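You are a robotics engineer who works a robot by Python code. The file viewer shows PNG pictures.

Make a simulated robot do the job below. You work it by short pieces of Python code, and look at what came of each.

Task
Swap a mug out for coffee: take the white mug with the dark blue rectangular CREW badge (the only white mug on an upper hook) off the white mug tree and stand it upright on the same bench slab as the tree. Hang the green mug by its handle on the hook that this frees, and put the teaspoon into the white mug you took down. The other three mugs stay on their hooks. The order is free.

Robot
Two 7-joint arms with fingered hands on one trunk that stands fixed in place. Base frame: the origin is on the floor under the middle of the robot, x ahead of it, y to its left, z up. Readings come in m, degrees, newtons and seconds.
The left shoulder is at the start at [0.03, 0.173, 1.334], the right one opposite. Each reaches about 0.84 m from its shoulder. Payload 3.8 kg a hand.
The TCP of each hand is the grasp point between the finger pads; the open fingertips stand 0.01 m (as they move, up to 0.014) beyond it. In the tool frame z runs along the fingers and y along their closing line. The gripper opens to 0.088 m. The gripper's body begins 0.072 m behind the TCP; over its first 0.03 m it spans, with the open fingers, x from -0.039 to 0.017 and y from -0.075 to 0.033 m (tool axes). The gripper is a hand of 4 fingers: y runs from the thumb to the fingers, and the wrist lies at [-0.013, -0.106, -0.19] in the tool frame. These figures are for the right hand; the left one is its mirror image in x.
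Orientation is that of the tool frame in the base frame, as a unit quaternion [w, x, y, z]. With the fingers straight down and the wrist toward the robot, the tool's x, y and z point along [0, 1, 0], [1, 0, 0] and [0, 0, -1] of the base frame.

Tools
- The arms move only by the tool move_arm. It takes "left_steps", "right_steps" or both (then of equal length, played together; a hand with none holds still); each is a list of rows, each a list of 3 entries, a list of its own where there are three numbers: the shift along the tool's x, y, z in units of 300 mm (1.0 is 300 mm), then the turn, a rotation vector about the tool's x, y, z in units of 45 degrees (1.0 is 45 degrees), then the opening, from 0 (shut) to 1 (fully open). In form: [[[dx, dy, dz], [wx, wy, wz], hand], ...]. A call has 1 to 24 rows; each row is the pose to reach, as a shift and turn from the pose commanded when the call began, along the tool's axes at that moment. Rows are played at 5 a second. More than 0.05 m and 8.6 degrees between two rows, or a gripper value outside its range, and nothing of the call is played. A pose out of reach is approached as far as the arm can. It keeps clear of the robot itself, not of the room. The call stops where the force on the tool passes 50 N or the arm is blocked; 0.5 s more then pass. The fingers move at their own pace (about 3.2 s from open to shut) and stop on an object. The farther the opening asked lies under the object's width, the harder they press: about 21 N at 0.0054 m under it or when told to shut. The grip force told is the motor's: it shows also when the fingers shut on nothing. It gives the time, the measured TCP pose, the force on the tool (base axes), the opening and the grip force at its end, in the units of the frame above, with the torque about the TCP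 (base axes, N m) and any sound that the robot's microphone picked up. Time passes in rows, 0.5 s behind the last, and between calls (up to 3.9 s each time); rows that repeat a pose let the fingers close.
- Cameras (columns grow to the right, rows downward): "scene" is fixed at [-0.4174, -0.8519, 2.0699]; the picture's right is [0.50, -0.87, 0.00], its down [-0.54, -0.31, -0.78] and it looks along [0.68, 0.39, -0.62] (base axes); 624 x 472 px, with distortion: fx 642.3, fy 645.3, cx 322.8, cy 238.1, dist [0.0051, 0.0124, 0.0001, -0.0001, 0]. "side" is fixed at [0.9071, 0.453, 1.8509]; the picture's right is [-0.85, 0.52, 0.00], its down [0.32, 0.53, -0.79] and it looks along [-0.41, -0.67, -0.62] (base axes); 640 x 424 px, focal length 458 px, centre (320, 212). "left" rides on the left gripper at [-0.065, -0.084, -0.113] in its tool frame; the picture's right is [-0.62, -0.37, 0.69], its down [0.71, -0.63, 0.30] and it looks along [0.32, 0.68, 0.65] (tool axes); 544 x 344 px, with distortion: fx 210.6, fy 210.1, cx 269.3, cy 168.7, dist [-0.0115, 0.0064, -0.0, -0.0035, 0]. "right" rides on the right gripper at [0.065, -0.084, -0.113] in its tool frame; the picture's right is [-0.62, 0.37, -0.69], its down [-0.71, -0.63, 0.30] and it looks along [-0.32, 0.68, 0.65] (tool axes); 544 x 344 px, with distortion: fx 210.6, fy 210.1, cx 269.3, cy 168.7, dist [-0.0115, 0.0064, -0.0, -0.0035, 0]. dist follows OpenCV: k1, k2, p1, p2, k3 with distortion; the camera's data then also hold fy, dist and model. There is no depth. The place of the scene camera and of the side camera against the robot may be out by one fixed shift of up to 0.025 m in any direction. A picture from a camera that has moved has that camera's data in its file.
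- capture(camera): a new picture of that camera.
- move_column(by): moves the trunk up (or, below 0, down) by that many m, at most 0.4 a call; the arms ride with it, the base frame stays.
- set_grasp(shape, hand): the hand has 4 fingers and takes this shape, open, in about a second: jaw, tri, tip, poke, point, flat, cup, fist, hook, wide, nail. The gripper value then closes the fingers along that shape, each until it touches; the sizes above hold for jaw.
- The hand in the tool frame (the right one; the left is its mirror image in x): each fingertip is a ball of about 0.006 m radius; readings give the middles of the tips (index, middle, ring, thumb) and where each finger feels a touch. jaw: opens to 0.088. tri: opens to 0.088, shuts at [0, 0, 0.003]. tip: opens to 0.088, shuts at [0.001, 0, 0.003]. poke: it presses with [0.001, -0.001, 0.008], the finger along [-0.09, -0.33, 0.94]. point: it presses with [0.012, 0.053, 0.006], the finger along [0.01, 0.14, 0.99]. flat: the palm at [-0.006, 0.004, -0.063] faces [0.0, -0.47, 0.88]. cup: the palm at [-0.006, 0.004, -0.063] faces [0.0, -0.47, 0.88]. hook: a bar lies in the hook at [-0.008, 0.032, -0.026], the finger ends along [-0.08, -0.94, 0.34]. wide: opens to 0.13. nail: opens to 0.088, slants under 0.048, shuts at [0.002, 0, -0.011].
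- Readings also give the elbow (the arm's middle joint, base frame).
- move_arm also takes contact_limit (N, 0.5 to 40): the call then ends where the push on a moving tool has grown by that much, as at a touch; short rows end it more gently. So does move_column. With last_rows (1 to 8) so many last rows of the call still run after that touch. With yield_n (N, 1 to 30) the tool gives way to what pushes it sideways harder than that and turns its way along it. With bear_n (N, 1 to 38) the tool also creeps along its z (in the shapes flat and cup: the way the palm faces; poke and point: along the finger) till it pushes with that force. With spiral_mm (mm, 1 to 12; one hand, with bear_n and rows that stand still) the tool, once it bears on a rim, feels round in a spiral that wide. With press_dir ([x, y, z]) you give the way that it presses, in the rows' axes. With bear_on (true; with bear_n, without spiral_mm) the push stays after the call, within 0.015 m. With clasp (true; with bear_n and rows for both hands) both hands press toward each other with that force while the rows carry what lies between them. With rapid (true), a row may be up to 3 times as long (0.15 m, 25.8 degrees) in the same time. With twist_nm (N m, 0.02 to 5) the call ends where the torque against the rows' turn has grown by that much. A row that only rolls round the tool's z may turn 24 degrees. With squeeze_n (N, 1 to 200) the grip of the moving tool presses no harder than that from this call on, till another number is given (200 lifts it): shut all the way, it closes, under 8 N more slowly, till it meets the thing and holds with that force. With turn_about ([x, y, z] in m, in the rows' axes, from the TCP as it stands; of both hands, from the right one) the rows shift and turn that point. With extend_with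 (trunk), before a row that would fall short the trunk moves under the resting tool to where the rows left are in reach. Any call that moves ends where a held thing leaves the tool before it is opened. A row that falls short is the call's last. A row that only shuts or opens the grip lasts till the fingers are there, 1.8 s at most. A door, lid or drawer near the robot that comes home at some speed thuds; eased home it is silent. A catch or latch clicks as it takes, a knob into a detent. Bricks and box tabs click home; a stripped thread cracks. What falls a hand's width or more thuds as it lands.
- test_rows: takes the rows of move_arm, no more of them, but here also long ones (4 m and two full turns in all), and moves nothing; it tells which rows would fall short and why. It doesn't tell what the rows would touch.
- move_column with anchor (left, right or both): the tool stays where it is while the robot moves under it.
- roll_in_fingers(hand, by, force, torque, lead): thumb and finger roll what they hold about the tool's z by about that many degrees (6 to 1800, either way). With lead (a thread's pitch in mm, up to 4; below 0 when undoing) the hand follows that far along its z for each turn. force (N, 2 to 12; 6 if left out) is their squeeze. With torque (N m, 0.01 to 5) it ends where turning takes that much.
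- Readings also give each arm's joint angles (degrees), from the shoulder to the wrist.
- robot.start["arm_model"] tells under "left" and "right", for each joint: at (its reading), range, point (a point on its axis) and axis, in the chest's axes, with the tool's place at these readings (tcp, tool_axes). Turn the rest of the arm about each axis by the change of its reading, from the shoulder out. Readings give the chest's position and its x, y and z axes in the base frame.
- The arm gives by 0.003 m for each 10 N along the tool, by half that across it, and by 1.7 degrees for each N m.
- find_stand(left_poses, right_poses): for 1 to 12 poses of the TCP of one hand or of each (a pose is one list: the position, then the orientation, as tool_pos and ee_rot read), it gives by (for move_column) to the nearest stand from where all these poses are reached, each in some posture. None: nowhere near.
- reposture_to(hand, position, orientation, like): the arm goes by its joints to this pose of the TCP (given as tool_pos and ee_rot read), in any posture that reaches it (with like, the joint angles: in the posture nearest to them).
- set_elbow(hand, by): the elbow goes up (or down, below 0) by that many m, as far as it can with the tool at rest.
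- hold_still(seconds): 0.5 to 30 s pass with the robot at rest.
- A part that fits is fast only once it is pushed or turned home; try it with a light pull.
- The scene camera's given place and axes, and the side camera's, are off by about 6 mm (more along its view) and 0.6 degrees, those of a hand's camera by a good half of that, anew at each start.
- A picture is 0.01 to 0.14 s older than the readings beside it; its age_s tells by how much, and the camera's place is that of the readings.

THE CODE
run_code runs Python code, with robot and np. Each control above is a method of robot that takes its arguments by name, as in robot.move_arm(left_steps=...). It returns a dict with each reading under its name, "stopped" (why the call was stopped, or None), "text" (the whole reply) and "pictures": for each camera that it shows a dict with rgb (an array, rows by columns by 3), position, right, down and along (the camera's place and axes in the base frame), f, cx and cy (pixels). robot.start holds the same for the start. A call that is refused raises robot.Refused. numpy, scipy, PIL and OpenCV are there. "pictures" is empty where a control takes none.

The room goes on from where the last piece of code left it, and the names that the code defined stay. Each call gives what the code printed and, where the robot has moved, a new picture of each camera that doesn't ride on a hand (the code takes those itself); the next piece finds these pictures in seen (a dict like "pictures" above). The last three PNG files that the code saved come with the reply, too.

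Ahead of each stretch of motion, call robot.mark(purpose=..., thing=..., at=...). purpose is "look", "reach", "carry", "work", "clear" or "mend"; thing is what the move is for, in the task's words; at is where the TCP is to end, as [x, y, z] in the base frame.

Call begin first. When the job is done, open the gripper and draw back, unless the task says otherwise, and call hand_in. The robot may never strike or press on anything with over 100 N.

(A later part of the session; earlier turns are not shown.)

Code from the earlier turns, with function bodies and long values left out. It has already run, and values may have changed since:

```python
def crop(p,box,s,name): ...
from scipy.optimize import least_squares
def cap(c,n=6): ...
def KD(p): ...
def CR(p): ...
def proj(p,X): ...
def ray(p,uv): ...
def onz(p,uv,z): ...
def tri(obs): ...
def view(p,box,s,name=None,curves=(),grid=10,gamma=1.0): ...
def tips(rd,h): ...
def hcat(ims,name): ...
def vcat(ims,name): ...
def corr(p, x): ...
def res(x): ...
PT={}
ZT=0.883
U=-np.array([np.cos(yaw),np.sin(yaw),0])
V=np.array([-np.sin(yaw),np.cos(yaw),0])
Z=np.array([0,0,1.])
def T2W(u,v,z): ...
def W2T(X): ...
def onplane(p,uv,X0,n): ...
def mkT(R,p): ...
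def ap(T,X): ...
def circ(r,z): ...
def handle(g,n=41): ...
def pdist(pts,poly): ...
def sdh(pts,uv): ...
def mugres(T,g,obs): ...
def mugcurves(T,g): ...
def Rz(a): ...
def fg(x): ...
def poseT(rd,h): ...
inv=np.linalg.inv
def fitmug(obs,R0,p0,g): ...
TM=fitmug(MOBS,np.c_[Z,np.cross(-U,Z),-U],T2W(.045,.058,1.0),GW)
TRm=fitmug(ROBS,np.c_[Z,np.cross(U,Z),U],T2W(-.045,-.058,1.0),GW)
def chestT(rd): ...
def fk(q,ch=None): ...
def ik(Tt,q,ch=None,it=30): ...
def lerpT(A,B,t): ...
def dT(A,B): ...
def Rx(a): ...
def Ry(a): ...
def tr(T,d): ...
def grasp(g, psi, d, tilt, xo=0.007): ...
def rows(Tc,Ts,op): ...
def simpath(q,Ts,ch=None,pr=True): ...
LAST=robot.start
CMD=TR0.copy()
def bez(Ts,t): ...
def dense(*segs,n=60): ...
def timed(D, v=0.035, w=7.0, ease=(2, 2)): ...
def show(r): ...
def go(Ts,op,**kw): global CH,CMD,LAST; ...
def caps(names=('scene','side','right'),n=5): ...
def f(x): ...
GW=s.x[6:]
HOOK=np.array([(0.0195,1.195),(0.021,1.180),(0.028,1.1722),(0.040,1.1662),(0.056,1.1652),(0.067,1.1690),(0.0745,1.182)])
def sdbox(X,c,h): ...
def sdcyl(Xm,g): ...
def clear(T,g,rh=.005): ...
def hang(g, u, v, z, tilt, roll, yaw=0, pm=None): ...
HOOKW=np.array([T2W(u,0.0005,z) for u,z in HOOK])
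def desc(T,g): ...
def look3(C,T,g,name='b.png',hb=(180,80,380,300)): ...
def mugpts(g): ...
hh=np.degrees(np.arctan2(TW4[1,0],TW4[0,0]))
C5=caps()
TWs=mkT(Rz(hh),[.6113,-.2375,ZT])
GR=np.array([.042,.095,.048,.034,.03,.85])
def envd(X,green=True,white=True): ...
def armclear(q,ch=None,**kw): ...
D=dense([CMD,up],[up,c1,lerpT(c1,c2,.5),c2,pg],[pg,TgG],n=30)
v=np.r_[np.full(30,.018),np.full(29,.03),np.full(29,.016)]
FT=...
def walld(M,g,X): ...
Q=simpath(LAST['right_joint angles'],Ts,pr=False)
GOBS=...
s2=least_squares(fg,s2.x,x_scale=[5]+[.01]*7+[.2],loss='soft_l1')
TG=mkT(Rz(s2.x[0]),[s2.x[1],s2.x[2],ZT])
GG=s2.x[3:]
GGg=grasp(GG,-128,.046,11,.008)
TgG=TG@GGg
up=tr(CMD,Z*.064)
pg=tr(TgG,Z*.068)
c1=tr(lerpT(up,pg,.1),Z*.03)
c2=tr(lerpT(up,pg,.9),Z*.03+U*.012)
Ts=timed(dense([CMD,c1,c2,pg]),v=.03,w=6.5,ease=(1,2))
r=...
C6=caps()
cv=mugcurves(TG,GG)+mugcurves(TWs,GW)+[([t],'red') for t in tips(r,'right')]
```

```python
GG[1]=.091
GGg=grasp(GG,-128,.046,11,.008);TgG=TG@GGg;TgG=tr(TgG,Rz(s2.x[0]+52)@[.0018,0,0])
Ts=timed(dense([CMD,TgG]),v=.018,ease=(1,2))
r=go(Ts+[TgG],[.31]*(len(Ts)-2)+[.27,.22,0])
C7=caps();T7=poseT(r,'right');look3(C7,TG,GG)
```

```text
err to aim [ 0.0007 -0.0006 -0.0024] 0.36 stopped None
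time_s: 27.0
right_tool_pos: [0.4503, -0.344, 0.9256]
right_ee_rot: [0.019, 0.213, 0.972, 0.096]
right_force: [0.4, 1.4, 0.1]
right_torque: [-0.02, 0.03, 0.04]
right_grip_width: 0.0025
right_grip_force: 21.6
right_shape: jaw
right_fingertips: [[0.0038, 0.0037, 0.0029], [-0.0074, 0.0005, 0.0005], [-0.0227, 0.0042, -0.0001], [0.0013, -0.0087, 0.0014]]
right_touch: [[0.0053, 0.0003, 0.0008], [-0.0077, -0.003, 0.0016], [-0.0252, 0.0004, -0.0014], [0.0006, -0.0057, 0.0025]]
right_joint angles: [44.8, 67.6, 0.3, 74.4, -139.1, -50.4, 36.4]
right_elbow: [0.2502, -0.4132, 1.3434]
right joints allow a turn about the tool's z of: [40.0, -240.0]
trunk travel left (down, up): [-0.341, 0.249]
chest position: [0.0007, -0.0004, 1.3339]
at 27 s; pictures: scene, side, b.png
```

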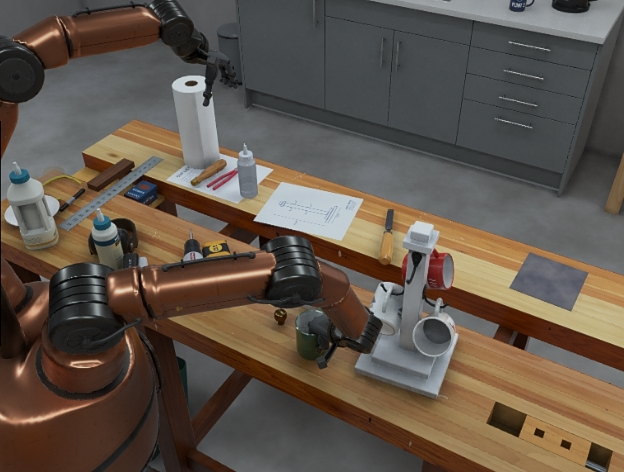

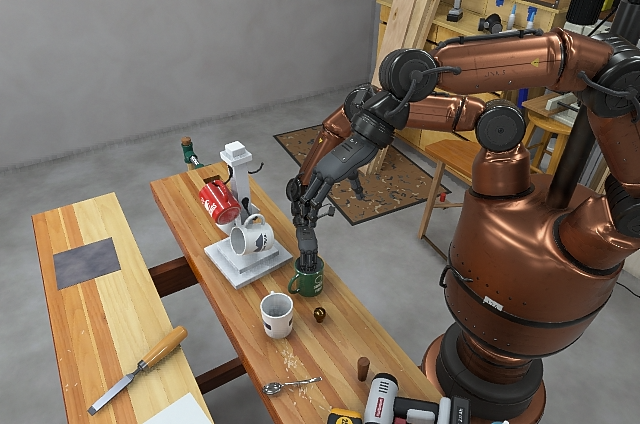

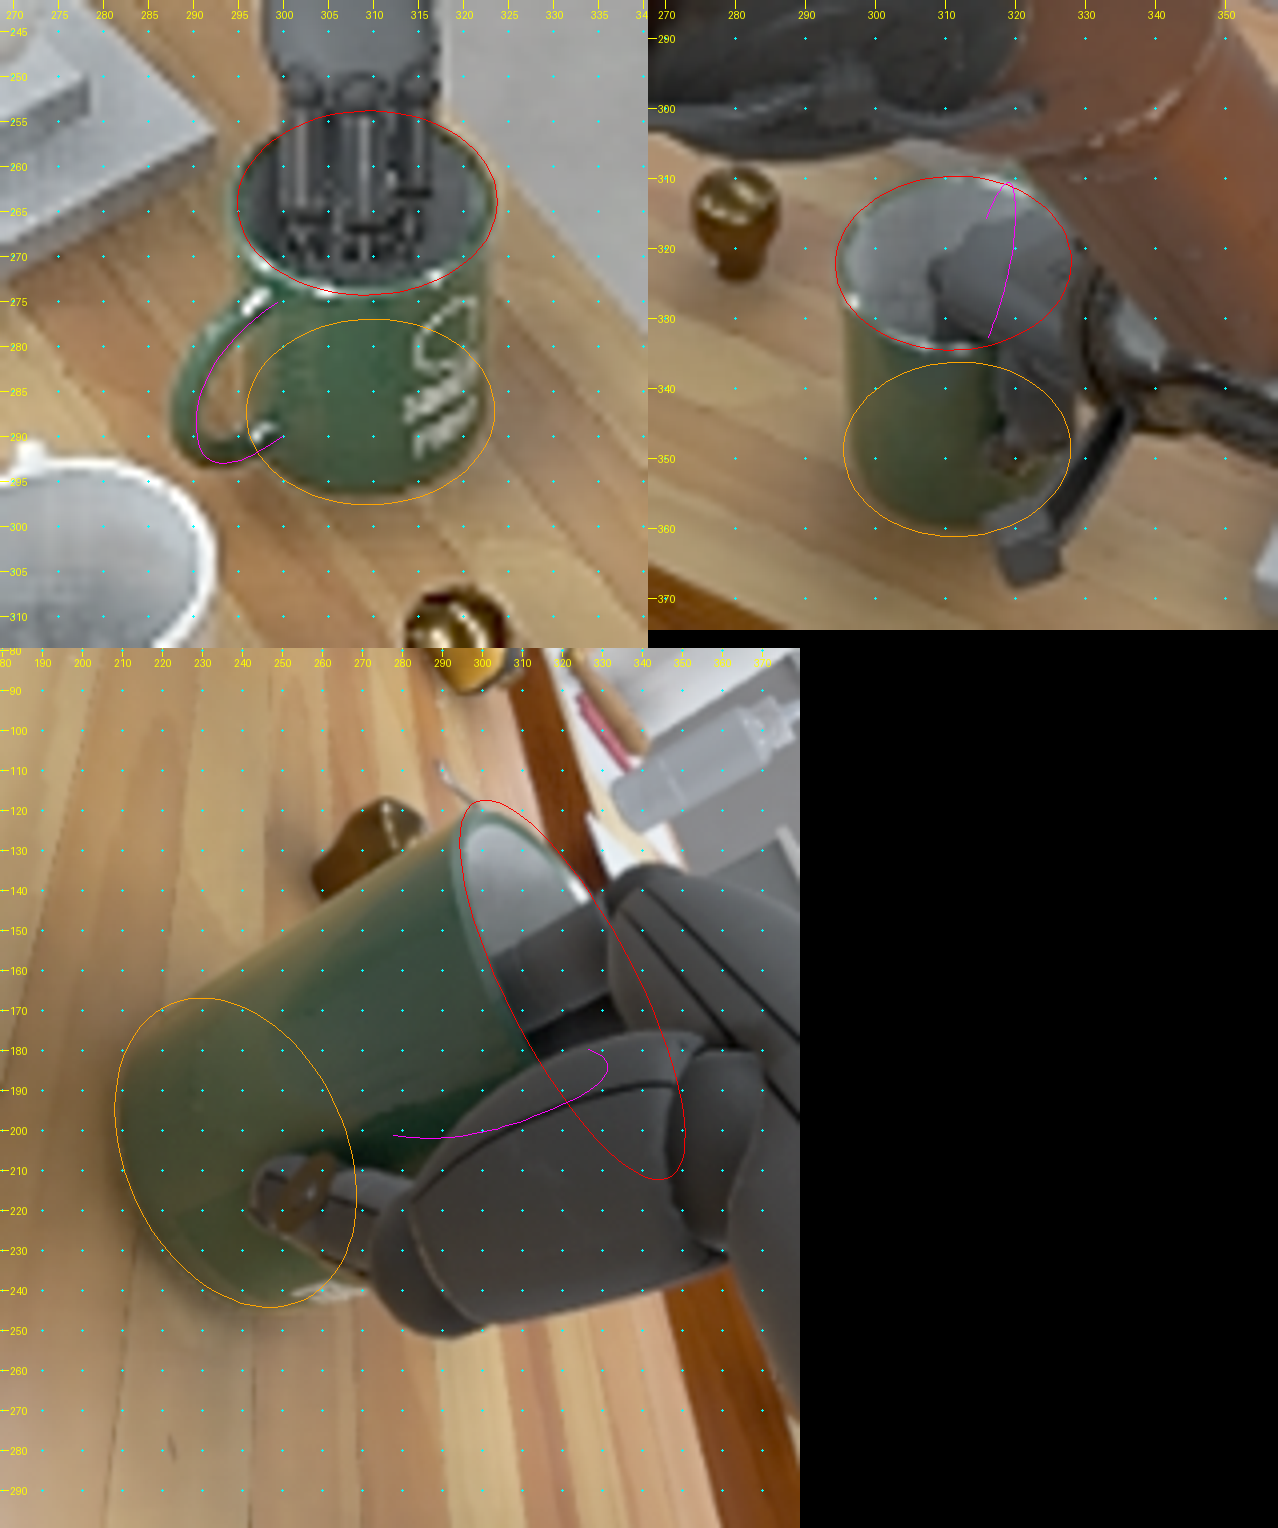

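```python
TG7=mkT(Rz(s2.x[0]-3.5),TG[:3,3]+[.0015,-.0012,0]);MG=inv(T7)@TG7;print(MG)
H1=hang(GG,.112,0,1.199,21,28)@inv(MG)
c1=tr(CMD,Z*.11+U*.02);c2=lerpT(CMD,H1,.55);c2[:3,3]=[.375,-.39,1.13];c3=tr(H1,U*.03+V*.03)
Ts=timed(dense([CMD,c1,c2,c3,H1]),v=.032,w=6.8,ease=(2,2));print(len(Ts),dT(CMD,H1))
Q=simpath(LAST['right_joint angles'],Ts,pr=False)
for T,q in zip(Ts,Q):
    d=envd(ap(T@MG,mugpts(GG)),green=False);d.pop('bench');k=min(d,key=lambda k:d[k].min())
    print(T[:3,3].round(3),q.round(),k,d[k].min().round(3),armclear(q,green=False)[1:3])
print(robot.test_rows(right_steps=rows(CMD,Ts,0))['text'])
```

```text
[[-0.8227  0.5685  0.004  -0.009 ]
 [ 0.5582  0.8065  0.1948  0.0243]
 [ 0.1075  0.1624 -0.9808  0.0482]
 [ 0.      0.      0.      1.    ]]
18 (np.float64(0.2806285751756771), np.float64(98.83253969338767))
[ 0.448 -0.344  0.938] [  45.   65.    0.   77. -139.  -50.   36.] white 0.048 ['wrist-hook 0.069', 'flange-mount 0.056']
[ 0.443 -0.345  0.959] [  45.   61.    1.   82. -138.  -48.   35.] white 0.055 ['wrist-hook 0.066', 'flange-mount 0.070']
[ 0.435 -0.35   0.989] [  47.   54.    3.   92. -135.  -41.   31.] white 0.072 ['wrist-hook 0.076', 'flange-hook 0.094']
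[ 0.426 -0.357  1.016] [  50.   46.    7.  102. -130.  -33.   25.] mount 0.068 ['wrist-hook 0.103', 'flange-hook 0.117']
[ 0.418 -0.365  1.036] [  56.   41.   14.  110. -122.  -25.   16.] mount 0.061 ['wrist-hook 0.131', 'flange-hook 0.133']
[ 0.412 -0.373  1.053] [  66.   39.   25.  116. -109.  -15.    1.] mount 0.057 ['wrist-hook 0.159', 'flange-hook 0.146']
[ 0.406 -0.382  1.068] [ 73.  37.  33. 122. -71. -11. -39.] mount 0.058 ['wrist-hook 0.183', 'flange-hook 0.160']
[ 0.4   -0.391  1.08 ] [ 63.  31.  20. 127. -52. -22. -54.] mount 0.061 ['wrist-hook 0.205', 'flange-hook 0.173']
[ 0.396 -0.401  1.091] [ 57.  29.  13. 131. -39. -30. -64.] mount 0.064 ['wrist-hook 0.224', 'flange-hook 0.184']
[ 0.391 -0.411  1.101] [ 54.  27.   9. 135. -30. -38. -71.] mount 0.068 ['wrist-hook 0.239', 'flange-hook 0.194']
[ 0.388 -0.422  1.11 ] [ 52.  27.   7. 137. -23. -46. -77.] mount 0.07 ['wrist-hook 0.251', 'flange-hook 0.201']
[ 0.385 -0.434  1.118] [ 50.  28.   6. 139. -17. -54. -81.] hook 0.072 ['wrist-hook 0.260', 'flange-hook 0.206']
[ 0.383 -0.446  1.125] [ 49.  30.   5. 140. -12. -63. -85.] hook 0.058 ['wrist-hook 0.265', 'flange-hook 0.208']
[ 0.382 -0.46   1.132] [ 48.  32.   5. 140.  -8. -71. -87.] hook 0.045 ['wrist-hook 0.265', 'flange-hook 0.206']
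[ 0.382 -0.474  1.137] [ 47.  35.   5. 139.  -4. -78. -89.] hook 0.039 ['wrist-hook 0.262', 'flange-hook 0.201']
[ 0.385 -0.492  1.142] [ 47.  38.   5. 136.  -1. -85. -90.] hook 0.04 ['wrist-hook 0.252', 'flange-hook 0.191']
[ 0.392 -0.507  1.144] [ 47.  40.   5. 133.   1. -88. -90.] hook 0.034 ['wrist-hook 0.237', 'flange-hook 0.176']
[ 0.399 -0.515  1.144] [ 46.  41.   5. 130.   2. -87. -91.] hook 0.026 ['wrist-hook 0.227', 'flange-hook 0.166']
every row is in reach
right fingertips at the last pose, as now bent (base frame): [[0.403, -0.516, 1.139], [0.399, -0.518, 1.151], [0.4, -0.522, 1.166], [0.39, -0.517, 1.141]]
at 27 s; pictures: scene, side
```

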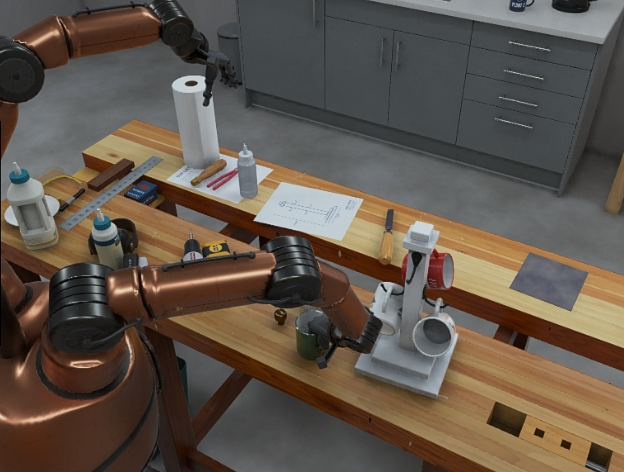

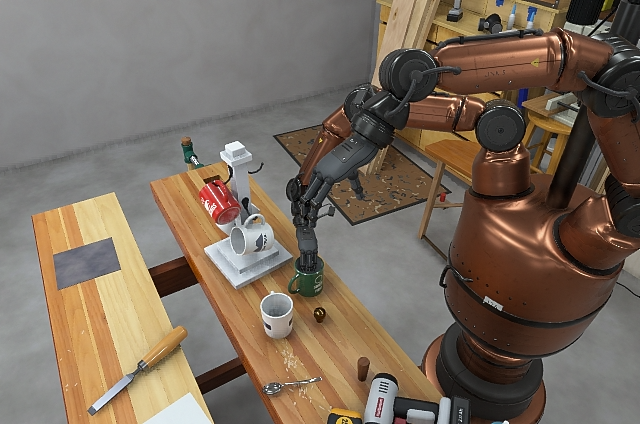

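```python
c2b=c2.copy();c2b[:3,:3]=Ry(-24)@c2[:3,:3]
Ts=timed(dense([CMD,c1,c2b,c3,H1]),v=.03,w=6.3,ease=(2,2));print(len(Ts))
Q=simpath(LAST['right_joint angles'],Ts,pr=False);print('max joint step',np.abs(np.diff(Q,axis=0)).max().round(),np.array(Q)[:,5].round())
dm=[]
for T in Ts:
    d=envd(ap(T@MG,mugpts(GG)),green=False);d.pop('bench');dm.append(min(v.min() for v in d.values()))
print(np.round(dm,3));t=robot.test_rows(right_steps=rows(CMD,Ts,0))['text'];print(t)
if min(dm)>.02 and t.startswith('every'):
    Hf=hang(GG,.055,-.004,1.158,21,5)@inv(MG)
    robot.mark(purpose='carry',thing='green mug',at=list(map(float,Hf[:3,3])))
    r=go(Ts,0)
    C8=caps();T8=poseT(r,'right');look3(C8,T8@MG,GG)
```

```text
20
max joint step 27.0 [-50. -48. -42. -35. -29. -22. -15. -18. -27. -35. -42. -50. -57. -64.
 -71. -77. -83. -87. -88. -87.]
[0.048 0.054 0.069 0.071 0.062 0.058 0.057 0.06  0.064 0.069 0.072 0.072
 0.073 0.069 0.057 0.048 0.043 0.042 0.034 0.026]
every row is in reach
right fingertips at the last pose, as now bent (base frame): [[0.403, -0.516, 1.139], [0.399, -0.518, 1.151], [0.4, -0.522, 1.166], [0.39, -0.517, 1.141]]
err to aim [-0.0025 -0.0008 -0.0007] 0.27 stopped None
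time_s: 31.7
right_tool_pos: [0.3965, -0.5158, 1.1435]
right_ee_rot: [0.475, 0.571, 0.57, -0.351]
right_force: [0.3, -0.1, -3.1]
right_torque: [0.09, 0.11, 0.02]
right_grip_width: 0.002
right_grip_force: 20.4
right_shape: jaw
right_fingertips: [[0.0051, 0.002, 0.0023], [-0.0088, 0.0008, 0.0024], [-0.0218, 0.0064, 0.0], [0.0006, -0.0104, 0.0017]]
right_touch: [[0.0055, 0.0001, 0.0022], [-0.0076, -0.0034, 0.0009], [-0.024, 0.0035, 0.0001], [-0.0002, -0.0055, 0.0016]]
right_joint angles: [61.9, 42.9, 22.0, 130.7, -1.7, -86.3, -101.5]
right_elbow: [0.1553, -0.4425, 1.4626]
right joints allow a turn about the tool's z of: [40.0, -70.0]
trunk travel left (down, up): [-0.341, 0.249]
chest position: [-0.0002, -0.0005, 1.3324]
at 32 s; pictures: scene, side, b.png
```

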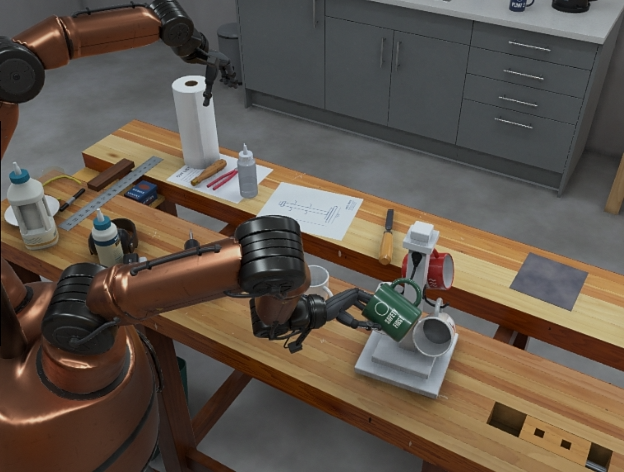

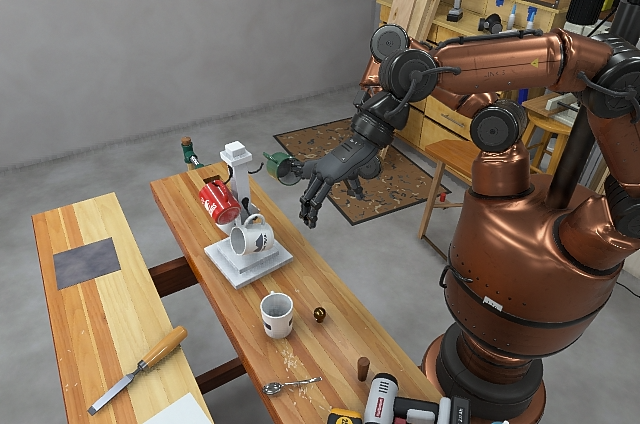

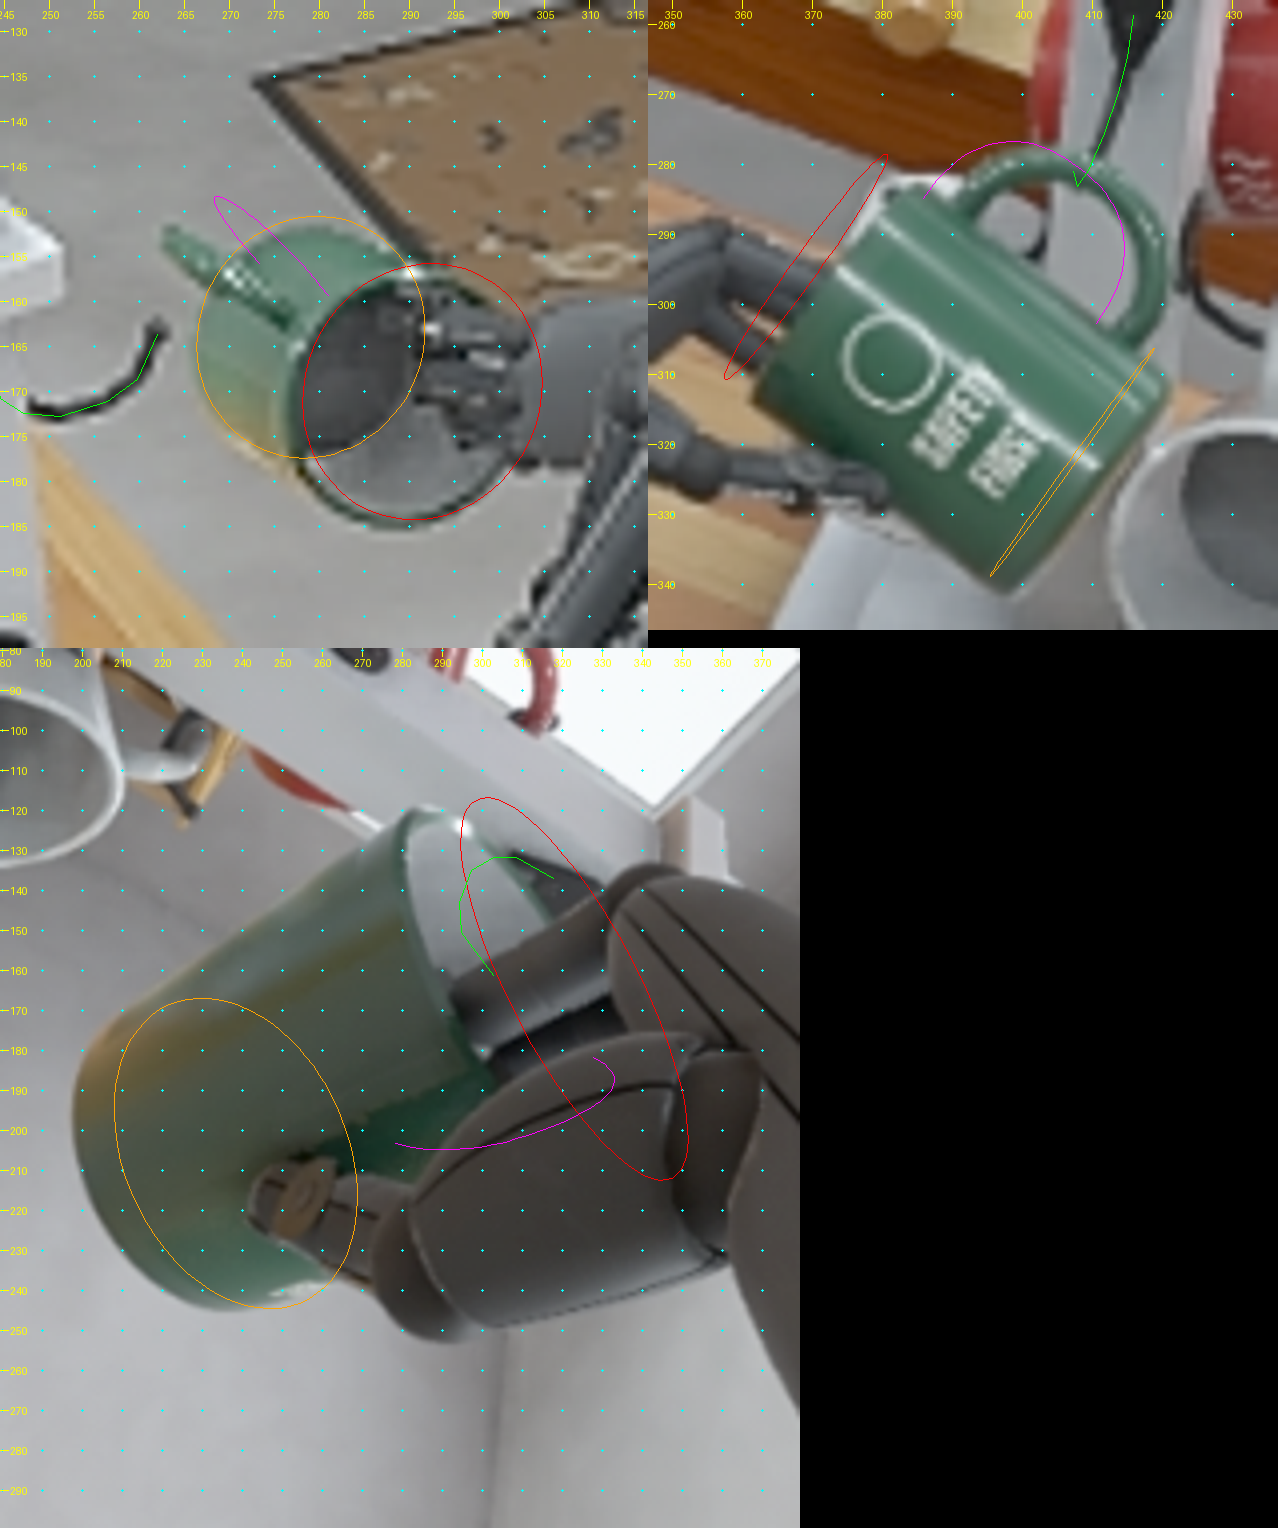

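```python
C8b=caps(n=8);print('change',[np.abs(C8b[c]['rgb'].astype(float)-C8[c]['rgb']).max() for c in C8b],robot.capture(camera='side')['text'])
hcat([view(C8b['side'],(255,145,310,192),13,None,(),5,gamma=.8),view(C8b['scene'],(355,272,428,347),10,None,(),5,gamma=.7)],'a.png')
O=[(C8['right'],'rim',[(277.5,132),(279.5,122),(284,119),(291,120.5),(300,127),(309,137),(316,147),(280,149),(286,165),(296,184)]),
(C8['right'],'sil',[(268,130),(245,145.5),(220,163),(204,176),(197.5,193),(199.5,211),(208,228),(221,241),(237,245),(262,242)]),
(C8['side'],'rim',[(276,173),(277.5,165.5),(283,159),(290,156.3),(297,158),(279,181.5),(288,185.3),(296,183),(300.5,178)]),
(C8['side'],'sil',[(266.5,165),(268.5,173),(273,177.5),(273.5,153.7),(279,151.2),(285,152.7)]),
(C8['scene'],'sil',[(384,282.5),(361.3,313.5),(371,296),(385,334),(397,341.3),(410,328),(421,312),(418,306.5),(402,295.3)]),
(C8['scene'],'han',[(391,287.5),(394.5,283.5),(399,281),(404,280.3),(410,281.5),(415,285),(418,290),(418.7,296),(417,301.5),(413.5,305.5)]),
(C8['side'],'han',[(276,162),(272,159),(268,156),(264,153.3)])]
TG8=fitmug(O,(T8@MG)[:3,:3],(T8@MG)[:3,3],GG);desc(TG8,GG);MG8=inv(T8)@TG8;print(MG8)
look3(C8b,TG8,GG)
```

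```text
change [np.float64(2.0), np.float64(2.0), np.float64(3.0)] taken
rms 0.7869655125018442
open [ 0.1072 -0.0081  1.1831] centre [0.1397 0.011  1.1474] h [-0.6269 -0.3664  0.6876] a [-0.1943  0.9282  0.3174] clear [0.0175 0.0305 0.0793 0.0649]
[[-0.6707  0.7416  0.0093 -0.0042]
 [ 0.7247  0.6526  0.2212  0.0197]
 [ 0.158   0.1551 -0.9752  0.0573]
 [ 0.      0.      0.      1.    ]]
at 32 s; pictures: a.png, b.png
```

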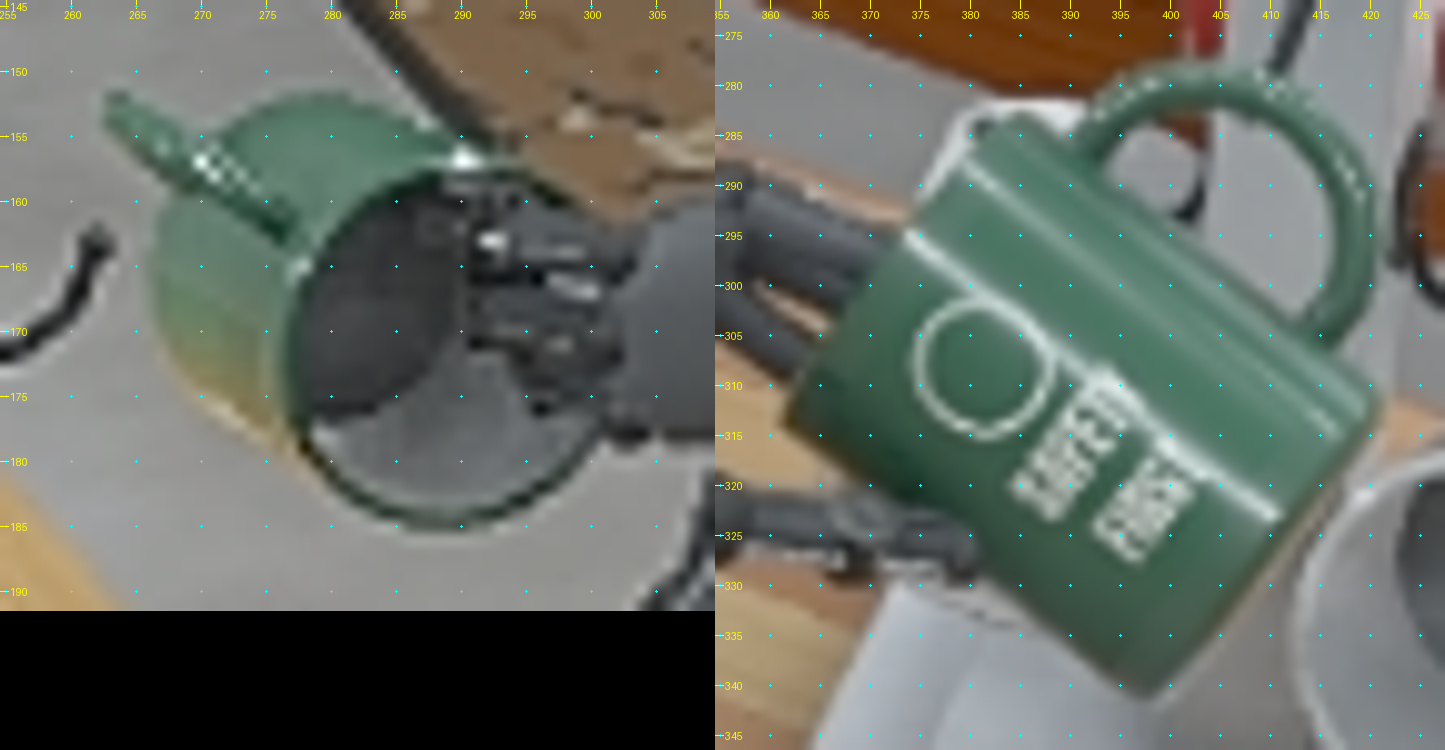

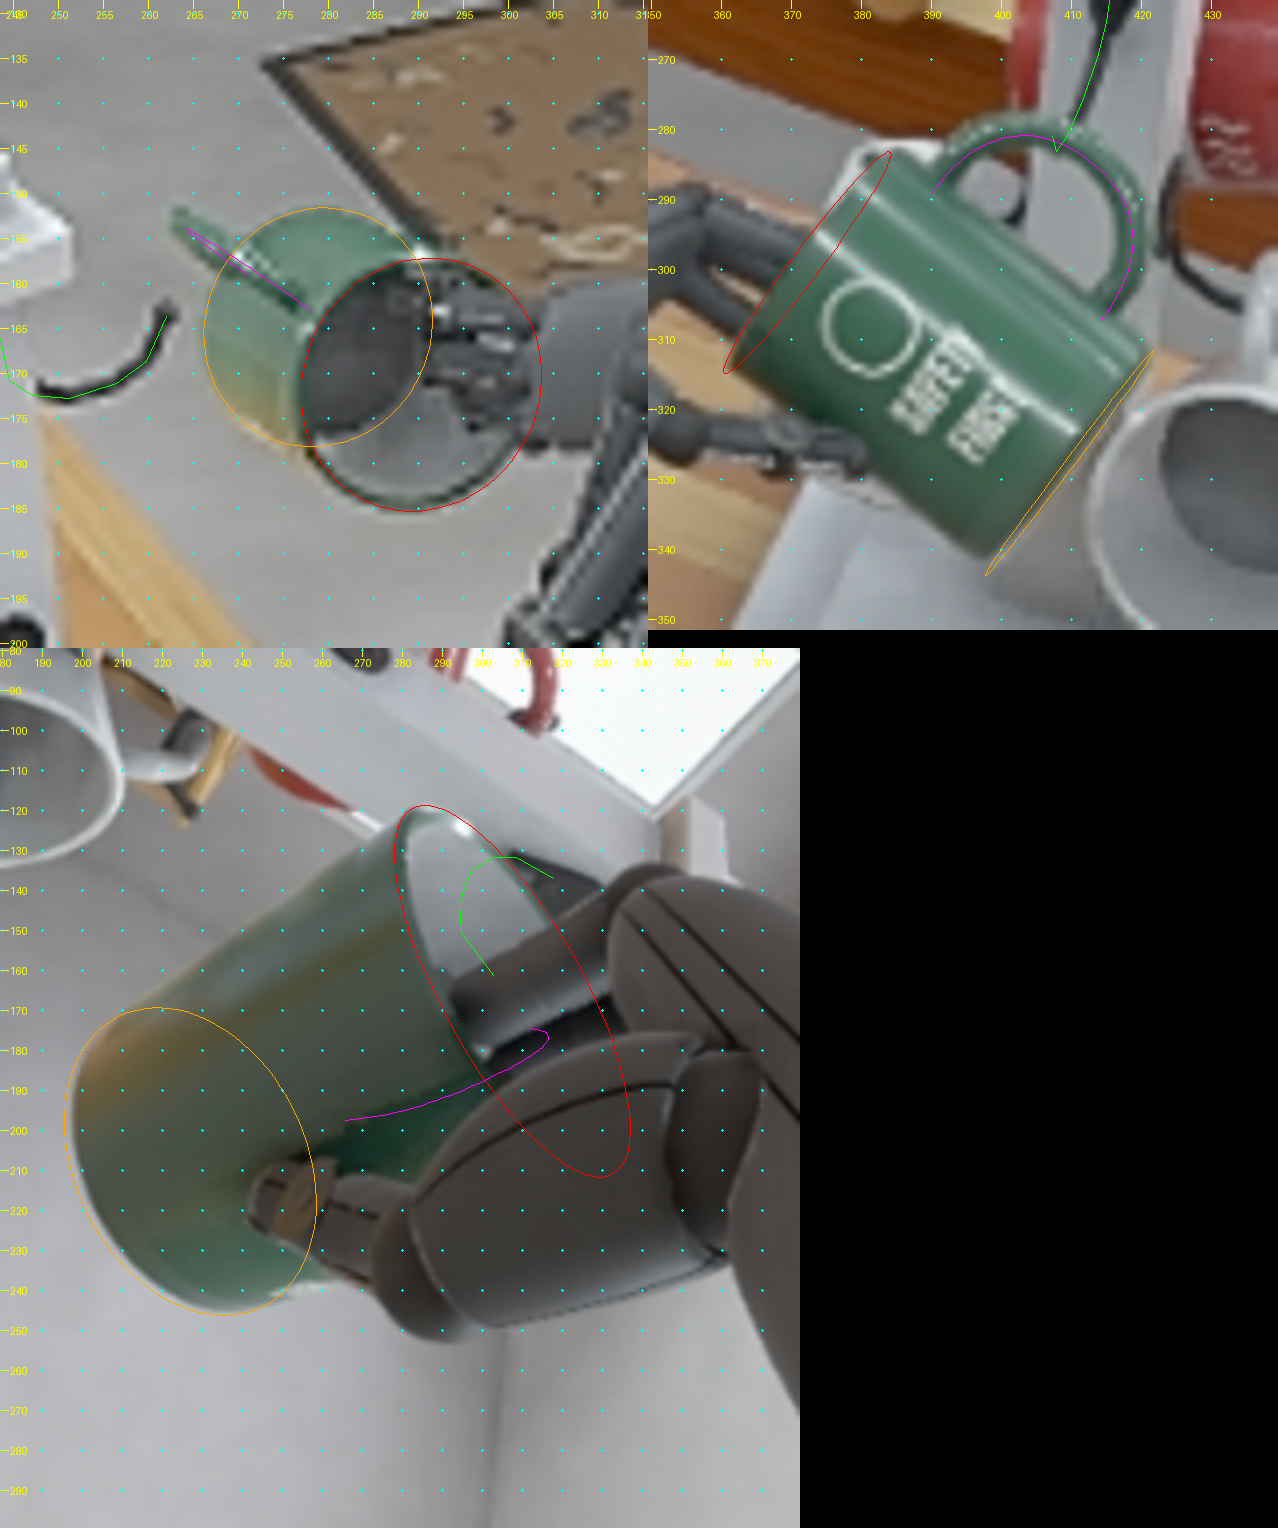

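```python
def sh(pts,d=(1.5,-1.5)): return [(a+d[0],b+d[1]) for a,b in pts]
O2=[(O[0][0],'rim',sh(O[0][2])[::2]),(O[1][0],'sil',sh(O[1][2])[::2]),
(C8b['side'],'rim',[(276,172.5),(277.7,164.7),(283,158.7),(290,156.3),(297,158.2),(279.3,181.3),(288,185.4),(296,183.2),(300.3,178.7)]),
(C8b['side'],'sil',[(266.4,164.5),(268,171.5),(272,176.5),(273.5,153.3),(279.5,151.5),(285,152.7)]),
(C8b['scene'],'sil',[(384,282.5),(361.3,313.7),(371.3,296),(385,333.3),(397,341.3),(410,328),(421.2,312),(418,307),(402,294.7)])]+\
2*[(C8b['scene'],'han',[(391.7,287),(394.5,283.3),(399,280.8),(404,280),(410,281.2),(415,285),(418,290),(418.5,296),(417,301.3),(414.3,304.7)]),
(C8b['side'],'han',[(276,162),(272,159),(268,156.2),(264,153.4)])]
TG8=fitmug(O2,TG8[:3,:3],TG8[:3,3],GG);desc(TG8,GG);MG8=inv(T8)@TG8
look3(C8b,TG8,GG)
for roll in (20,30,40):
    o=[]
    for u in (.056,.062,.068,.074,.08,.088):
        b=max(((clear(hang(GG,u,v,z,20,roll),GG,.0045)[:2].min(),v,z) for v in (-.003,0,.003) for z in np.arange(1.16,1.198,.001)))
        o.append('%.3f:c%.1f v%.0f z%.3f'%(u,b[0]*1e3,b[1]*1e3,b[2]))
    print(roll,o)
Mf=hang(GG,.055,-.005,1.157,19,6)
L=[hang(GG,.085,0,1.19,21,38)@inv(MG8),hang(GG,.062,0,1.169,20,25)@inv(MG8),Mf@inv(MG8)];L.append(tr(L[-1],Mf[:3,2]*.055))
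Q=simpath(LAST['right_joint angles'],L);print([armclear(q,green=False) for q in Q[2:]]);desc(Mf,GG)
print(robot.test_rows(right_steps=rows(CMD,L,0))['text'])
```

```text
rms 0.5082429515898503
open [ 0.1058 -0.0077  1.1842] centre [0.1378 0.0114 1.148 ] h [-0.6174 -0.366   0.6963] a [-0.1948  0.9287  0.3155] clear [0.0173 0.0287 0.0775 0.0633]
20 ['0.056:c10.1 v3 z1.167', '0.062:c10.8 v3 z1.168', '0.068:c8.0 v0 z1.172', '0.074:c6.7 v3 z1.178', '0.080:c7.8 v3 z1.181', '0.088:c11.4 v3 z1.183']
30 ['0.056:c8.9 v3 z1.167', '0.062:c10.1 v3 z1.168', '0.068:c9.8 v-3 z1.169', '0.074:c7.9 v0 z1.177', '0.080:c9.3 v3 z1.183', '0.088:c13.3 v3 z1.188']
40 ['0.056:c7.2 v3 z1.167', '0.062:c9.2 v3 z1.168', '0.068:c10.3 v0 z1.170', '0.074:c9.4 v3 z1.180', '0.080:c10.9 v3 z1.186', '0.088:c14.2 v3 z1.190']
[  58.   47.   24.  127.    2.  -92. -104.] 0.0 tcp [ 0.419 -0.505  1.145] elb [ 0.18 -0.44  1.44] wr [ 0.291 -0.333  1.187]
[ 57.  60.  23. 116.  -7. -99. -96.] 0.0 tcp [ 0.453 -0.502  1.112] elb [ 0.2  -0.45  1.38] wr [ 0.318 -0.332  1.126]
[  57.   72.   23.  101.  -17. -106.  -84.] 0.0 tcp [ 0.482 -0.505  1.086] elb [ 0.21 -0.44  1.31] wr [ 0.348 -0.335  1.059]
[  54.   72.   25.  109.  -16. -114.  -89.] 0.0 tcp [ 0.478 -0.453  1.104] elb [ 0.23 -0.43  1.31] wr [ 0.344 -0.283  1.077]
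[['fore-bench 0.136', 'wrist-bench 0.120', 'flange-mount 0.097', 'cam-mount 0.080', 'palm-mount 0.052'], ['fore-bench 0.154', 'wrist-bench 0.138', 'flange-mount 0.132', 'cam-bench 0.103', 'palm-hookL 0.090']]
open [ 0.055 -0.005  1.157] centre [0.0601 0.012  1.1082] h [-0.0988 -0.3256  0.9403] a [-0.034   0.9455  0.3238] clear [0.0036 0.0168 0.0038 0.0302]
every row is in reach
right fingertips at the last pose, as now bent (base frame): [[0.483, -0.453, 1.1], [0.474, -0.457, 1.109], [0.468, -0.459, 1.123], [0.471, -0.455, 1.096]]
at 32 s; pictures: scene, side, b.png
```

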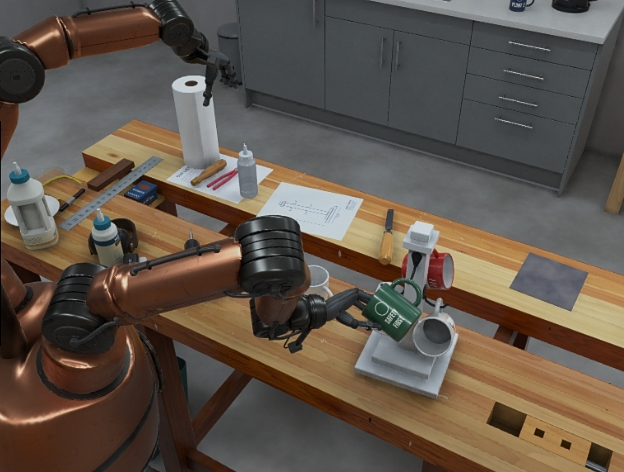

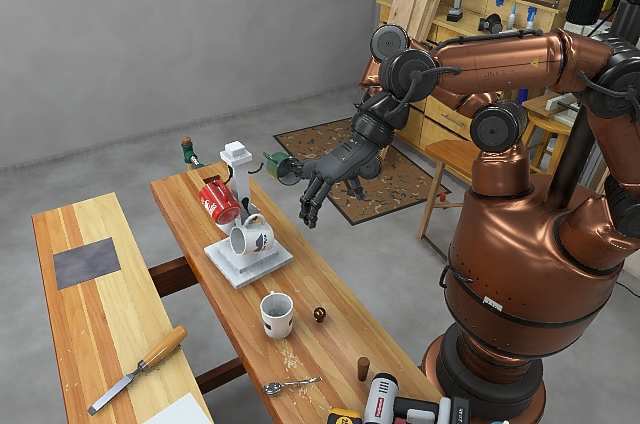

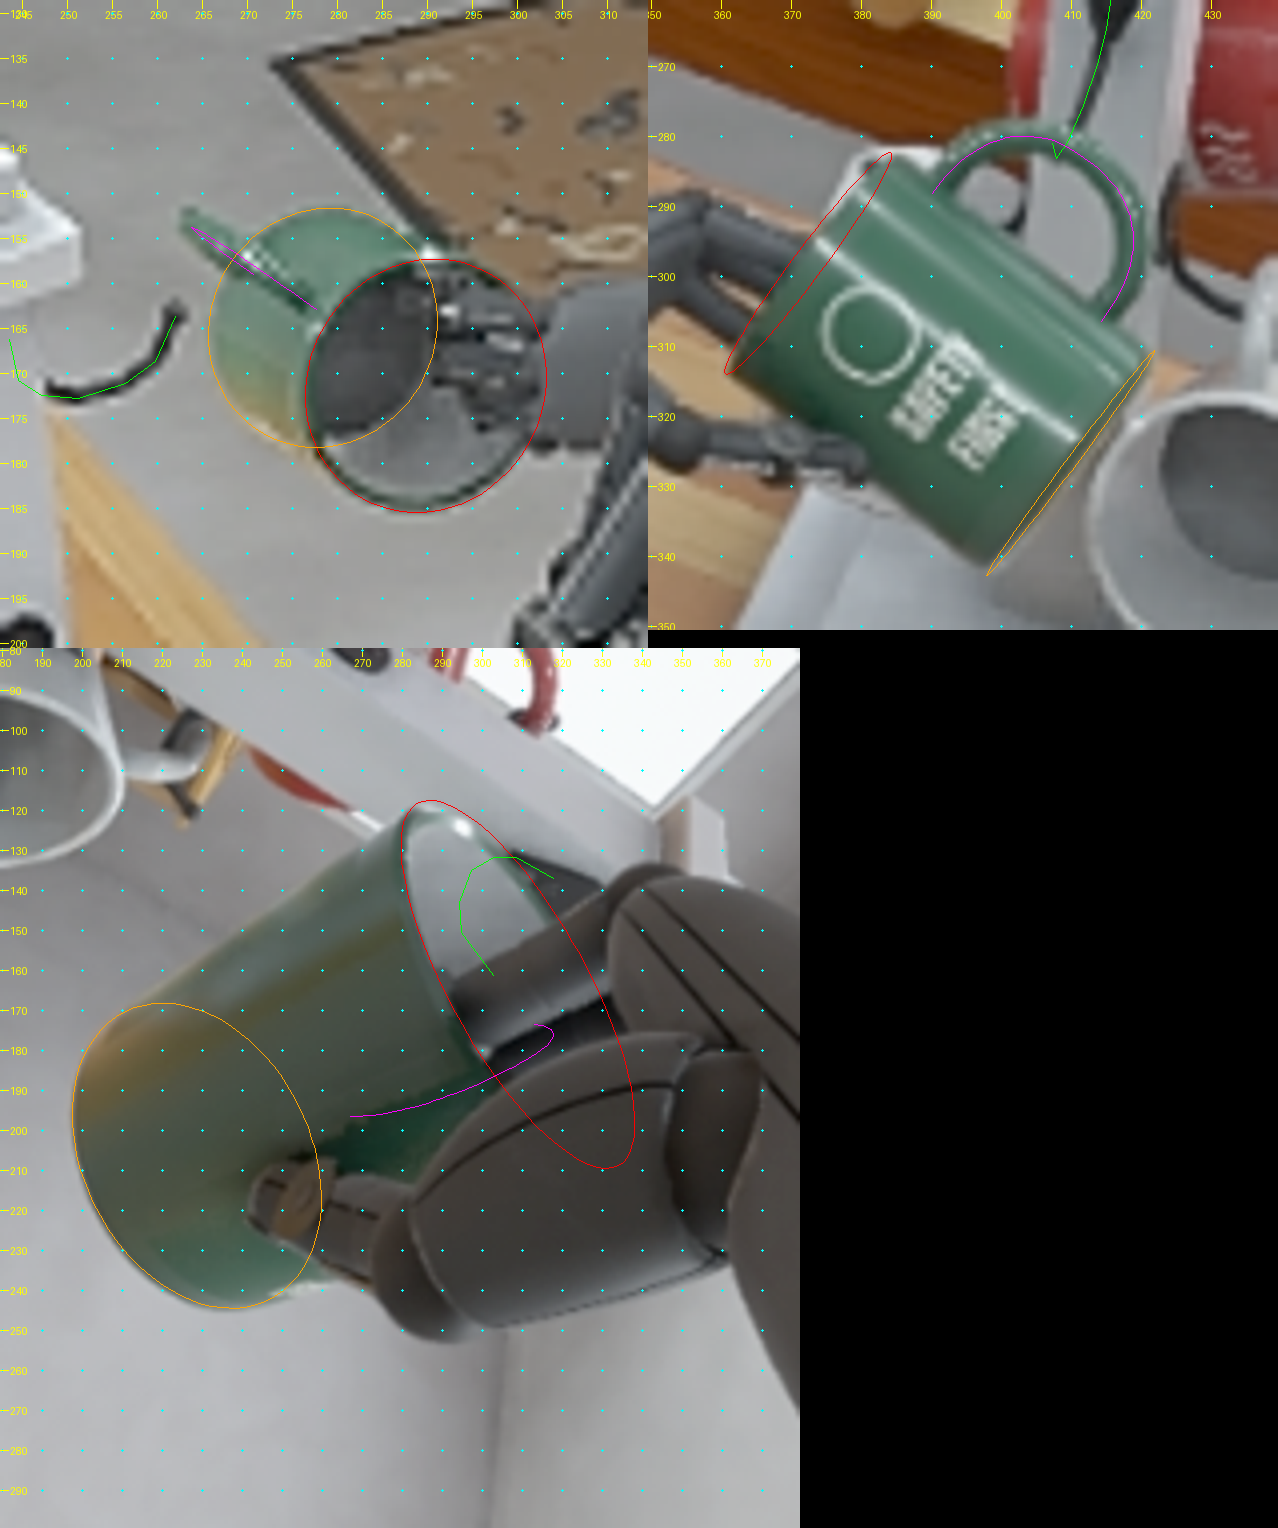

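```python
CMD=T8.copy()
Ms=[hang(GG,.092,-.001,1.1905,22,39),hang(GG,.082,.001,1.1875,21,38),hang(GG,.075,.001,1.181,21,37),hang(GG,.068,.001,1.172,21,34),hang(GG,.061,0,1.1685,20,27)]
Ks=[CMD]+[m@inv(MG8) for m in Ms]
Ts=timed(dense(*[[a,b] for a,b in zip(Ks[:-1],Ks[1:])],n=10),v=.005,w=2.5,ease=(1,1));print(len(Ts),[clear(T@MG8,GG,.0045).min().round(4) for T in Ts])
r=go(Ts,0,contact_limit=3.5)
C9=caps();T9=poseT(r,'right');look3(C9,T9@MG8,GG);desc(T9@MG8,GG)
```

```text
16 [np.float64(0.0171), np.float64(0.0163), np.float64(0.016), np.float64(0.0163), np.float64(0.0142), np.float64(0.0119), np.float64(0.0103), np.float64(0.0093), np.float64(0.0083), np.float64(0.0081), np.float64(0.0083), np.float64(0.009), np.float64(0.0084), np.float64(0.0082), np.float64(0.0083), np.float64(0.0085)]
err to aim [0.0025 0.0002 0.0002] 0.28 stopped None
time_s: 35.4
right_tool_pos: [0.4549, -0.5017, 1.113]
right_ee_rot: [0.54, 0.612, 0.494, -0.299]
right_force: [-0.4, 0.3, -2.7]
right_torque: [0.08, 0.06, -0.01]
right_grip_width: 0.0012
right_grip_force: 20.9
right_shape: jaw
right_fingertips: [[0.0018, 0.001, 0.0019], [-0.0117, 0.0004, 0.0013], [-0.0228, 0.0063, -0.0012], [-0.0017, -0.0095, 0.0019]]
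right_touch: [[0.0023, -0.0014, 0.0013], [-0.0115, -0.0027, 0.0016], [-0.0246, 0.0035, -0.0009], [-0.0018, -0.0069, 0.002]]
right_joint angles: [56.5, 58.9, 22.6, 116.5, -5.6, -98.3, -97.8]
right_elbow: [0.2024, -0.4458, 1.3812]
right joints allow a turn about the tool's z of: [90.0, -80.0]
trunk travel left (down, up): [-0.341, 0.249]
chest position: [0.0008, 0.0001, 1.3342]
open [ 0.0585 -0.0002  1.1687] centre [0.0806 0.0177 1.1253] h [-0.4266 -0.342   0.8373] a [-0.1597  0.9397  0.3025] clear [0.0123 0.0075 0.0235 0.0268]
at 35 s; pictures: scene, side, b.png
```

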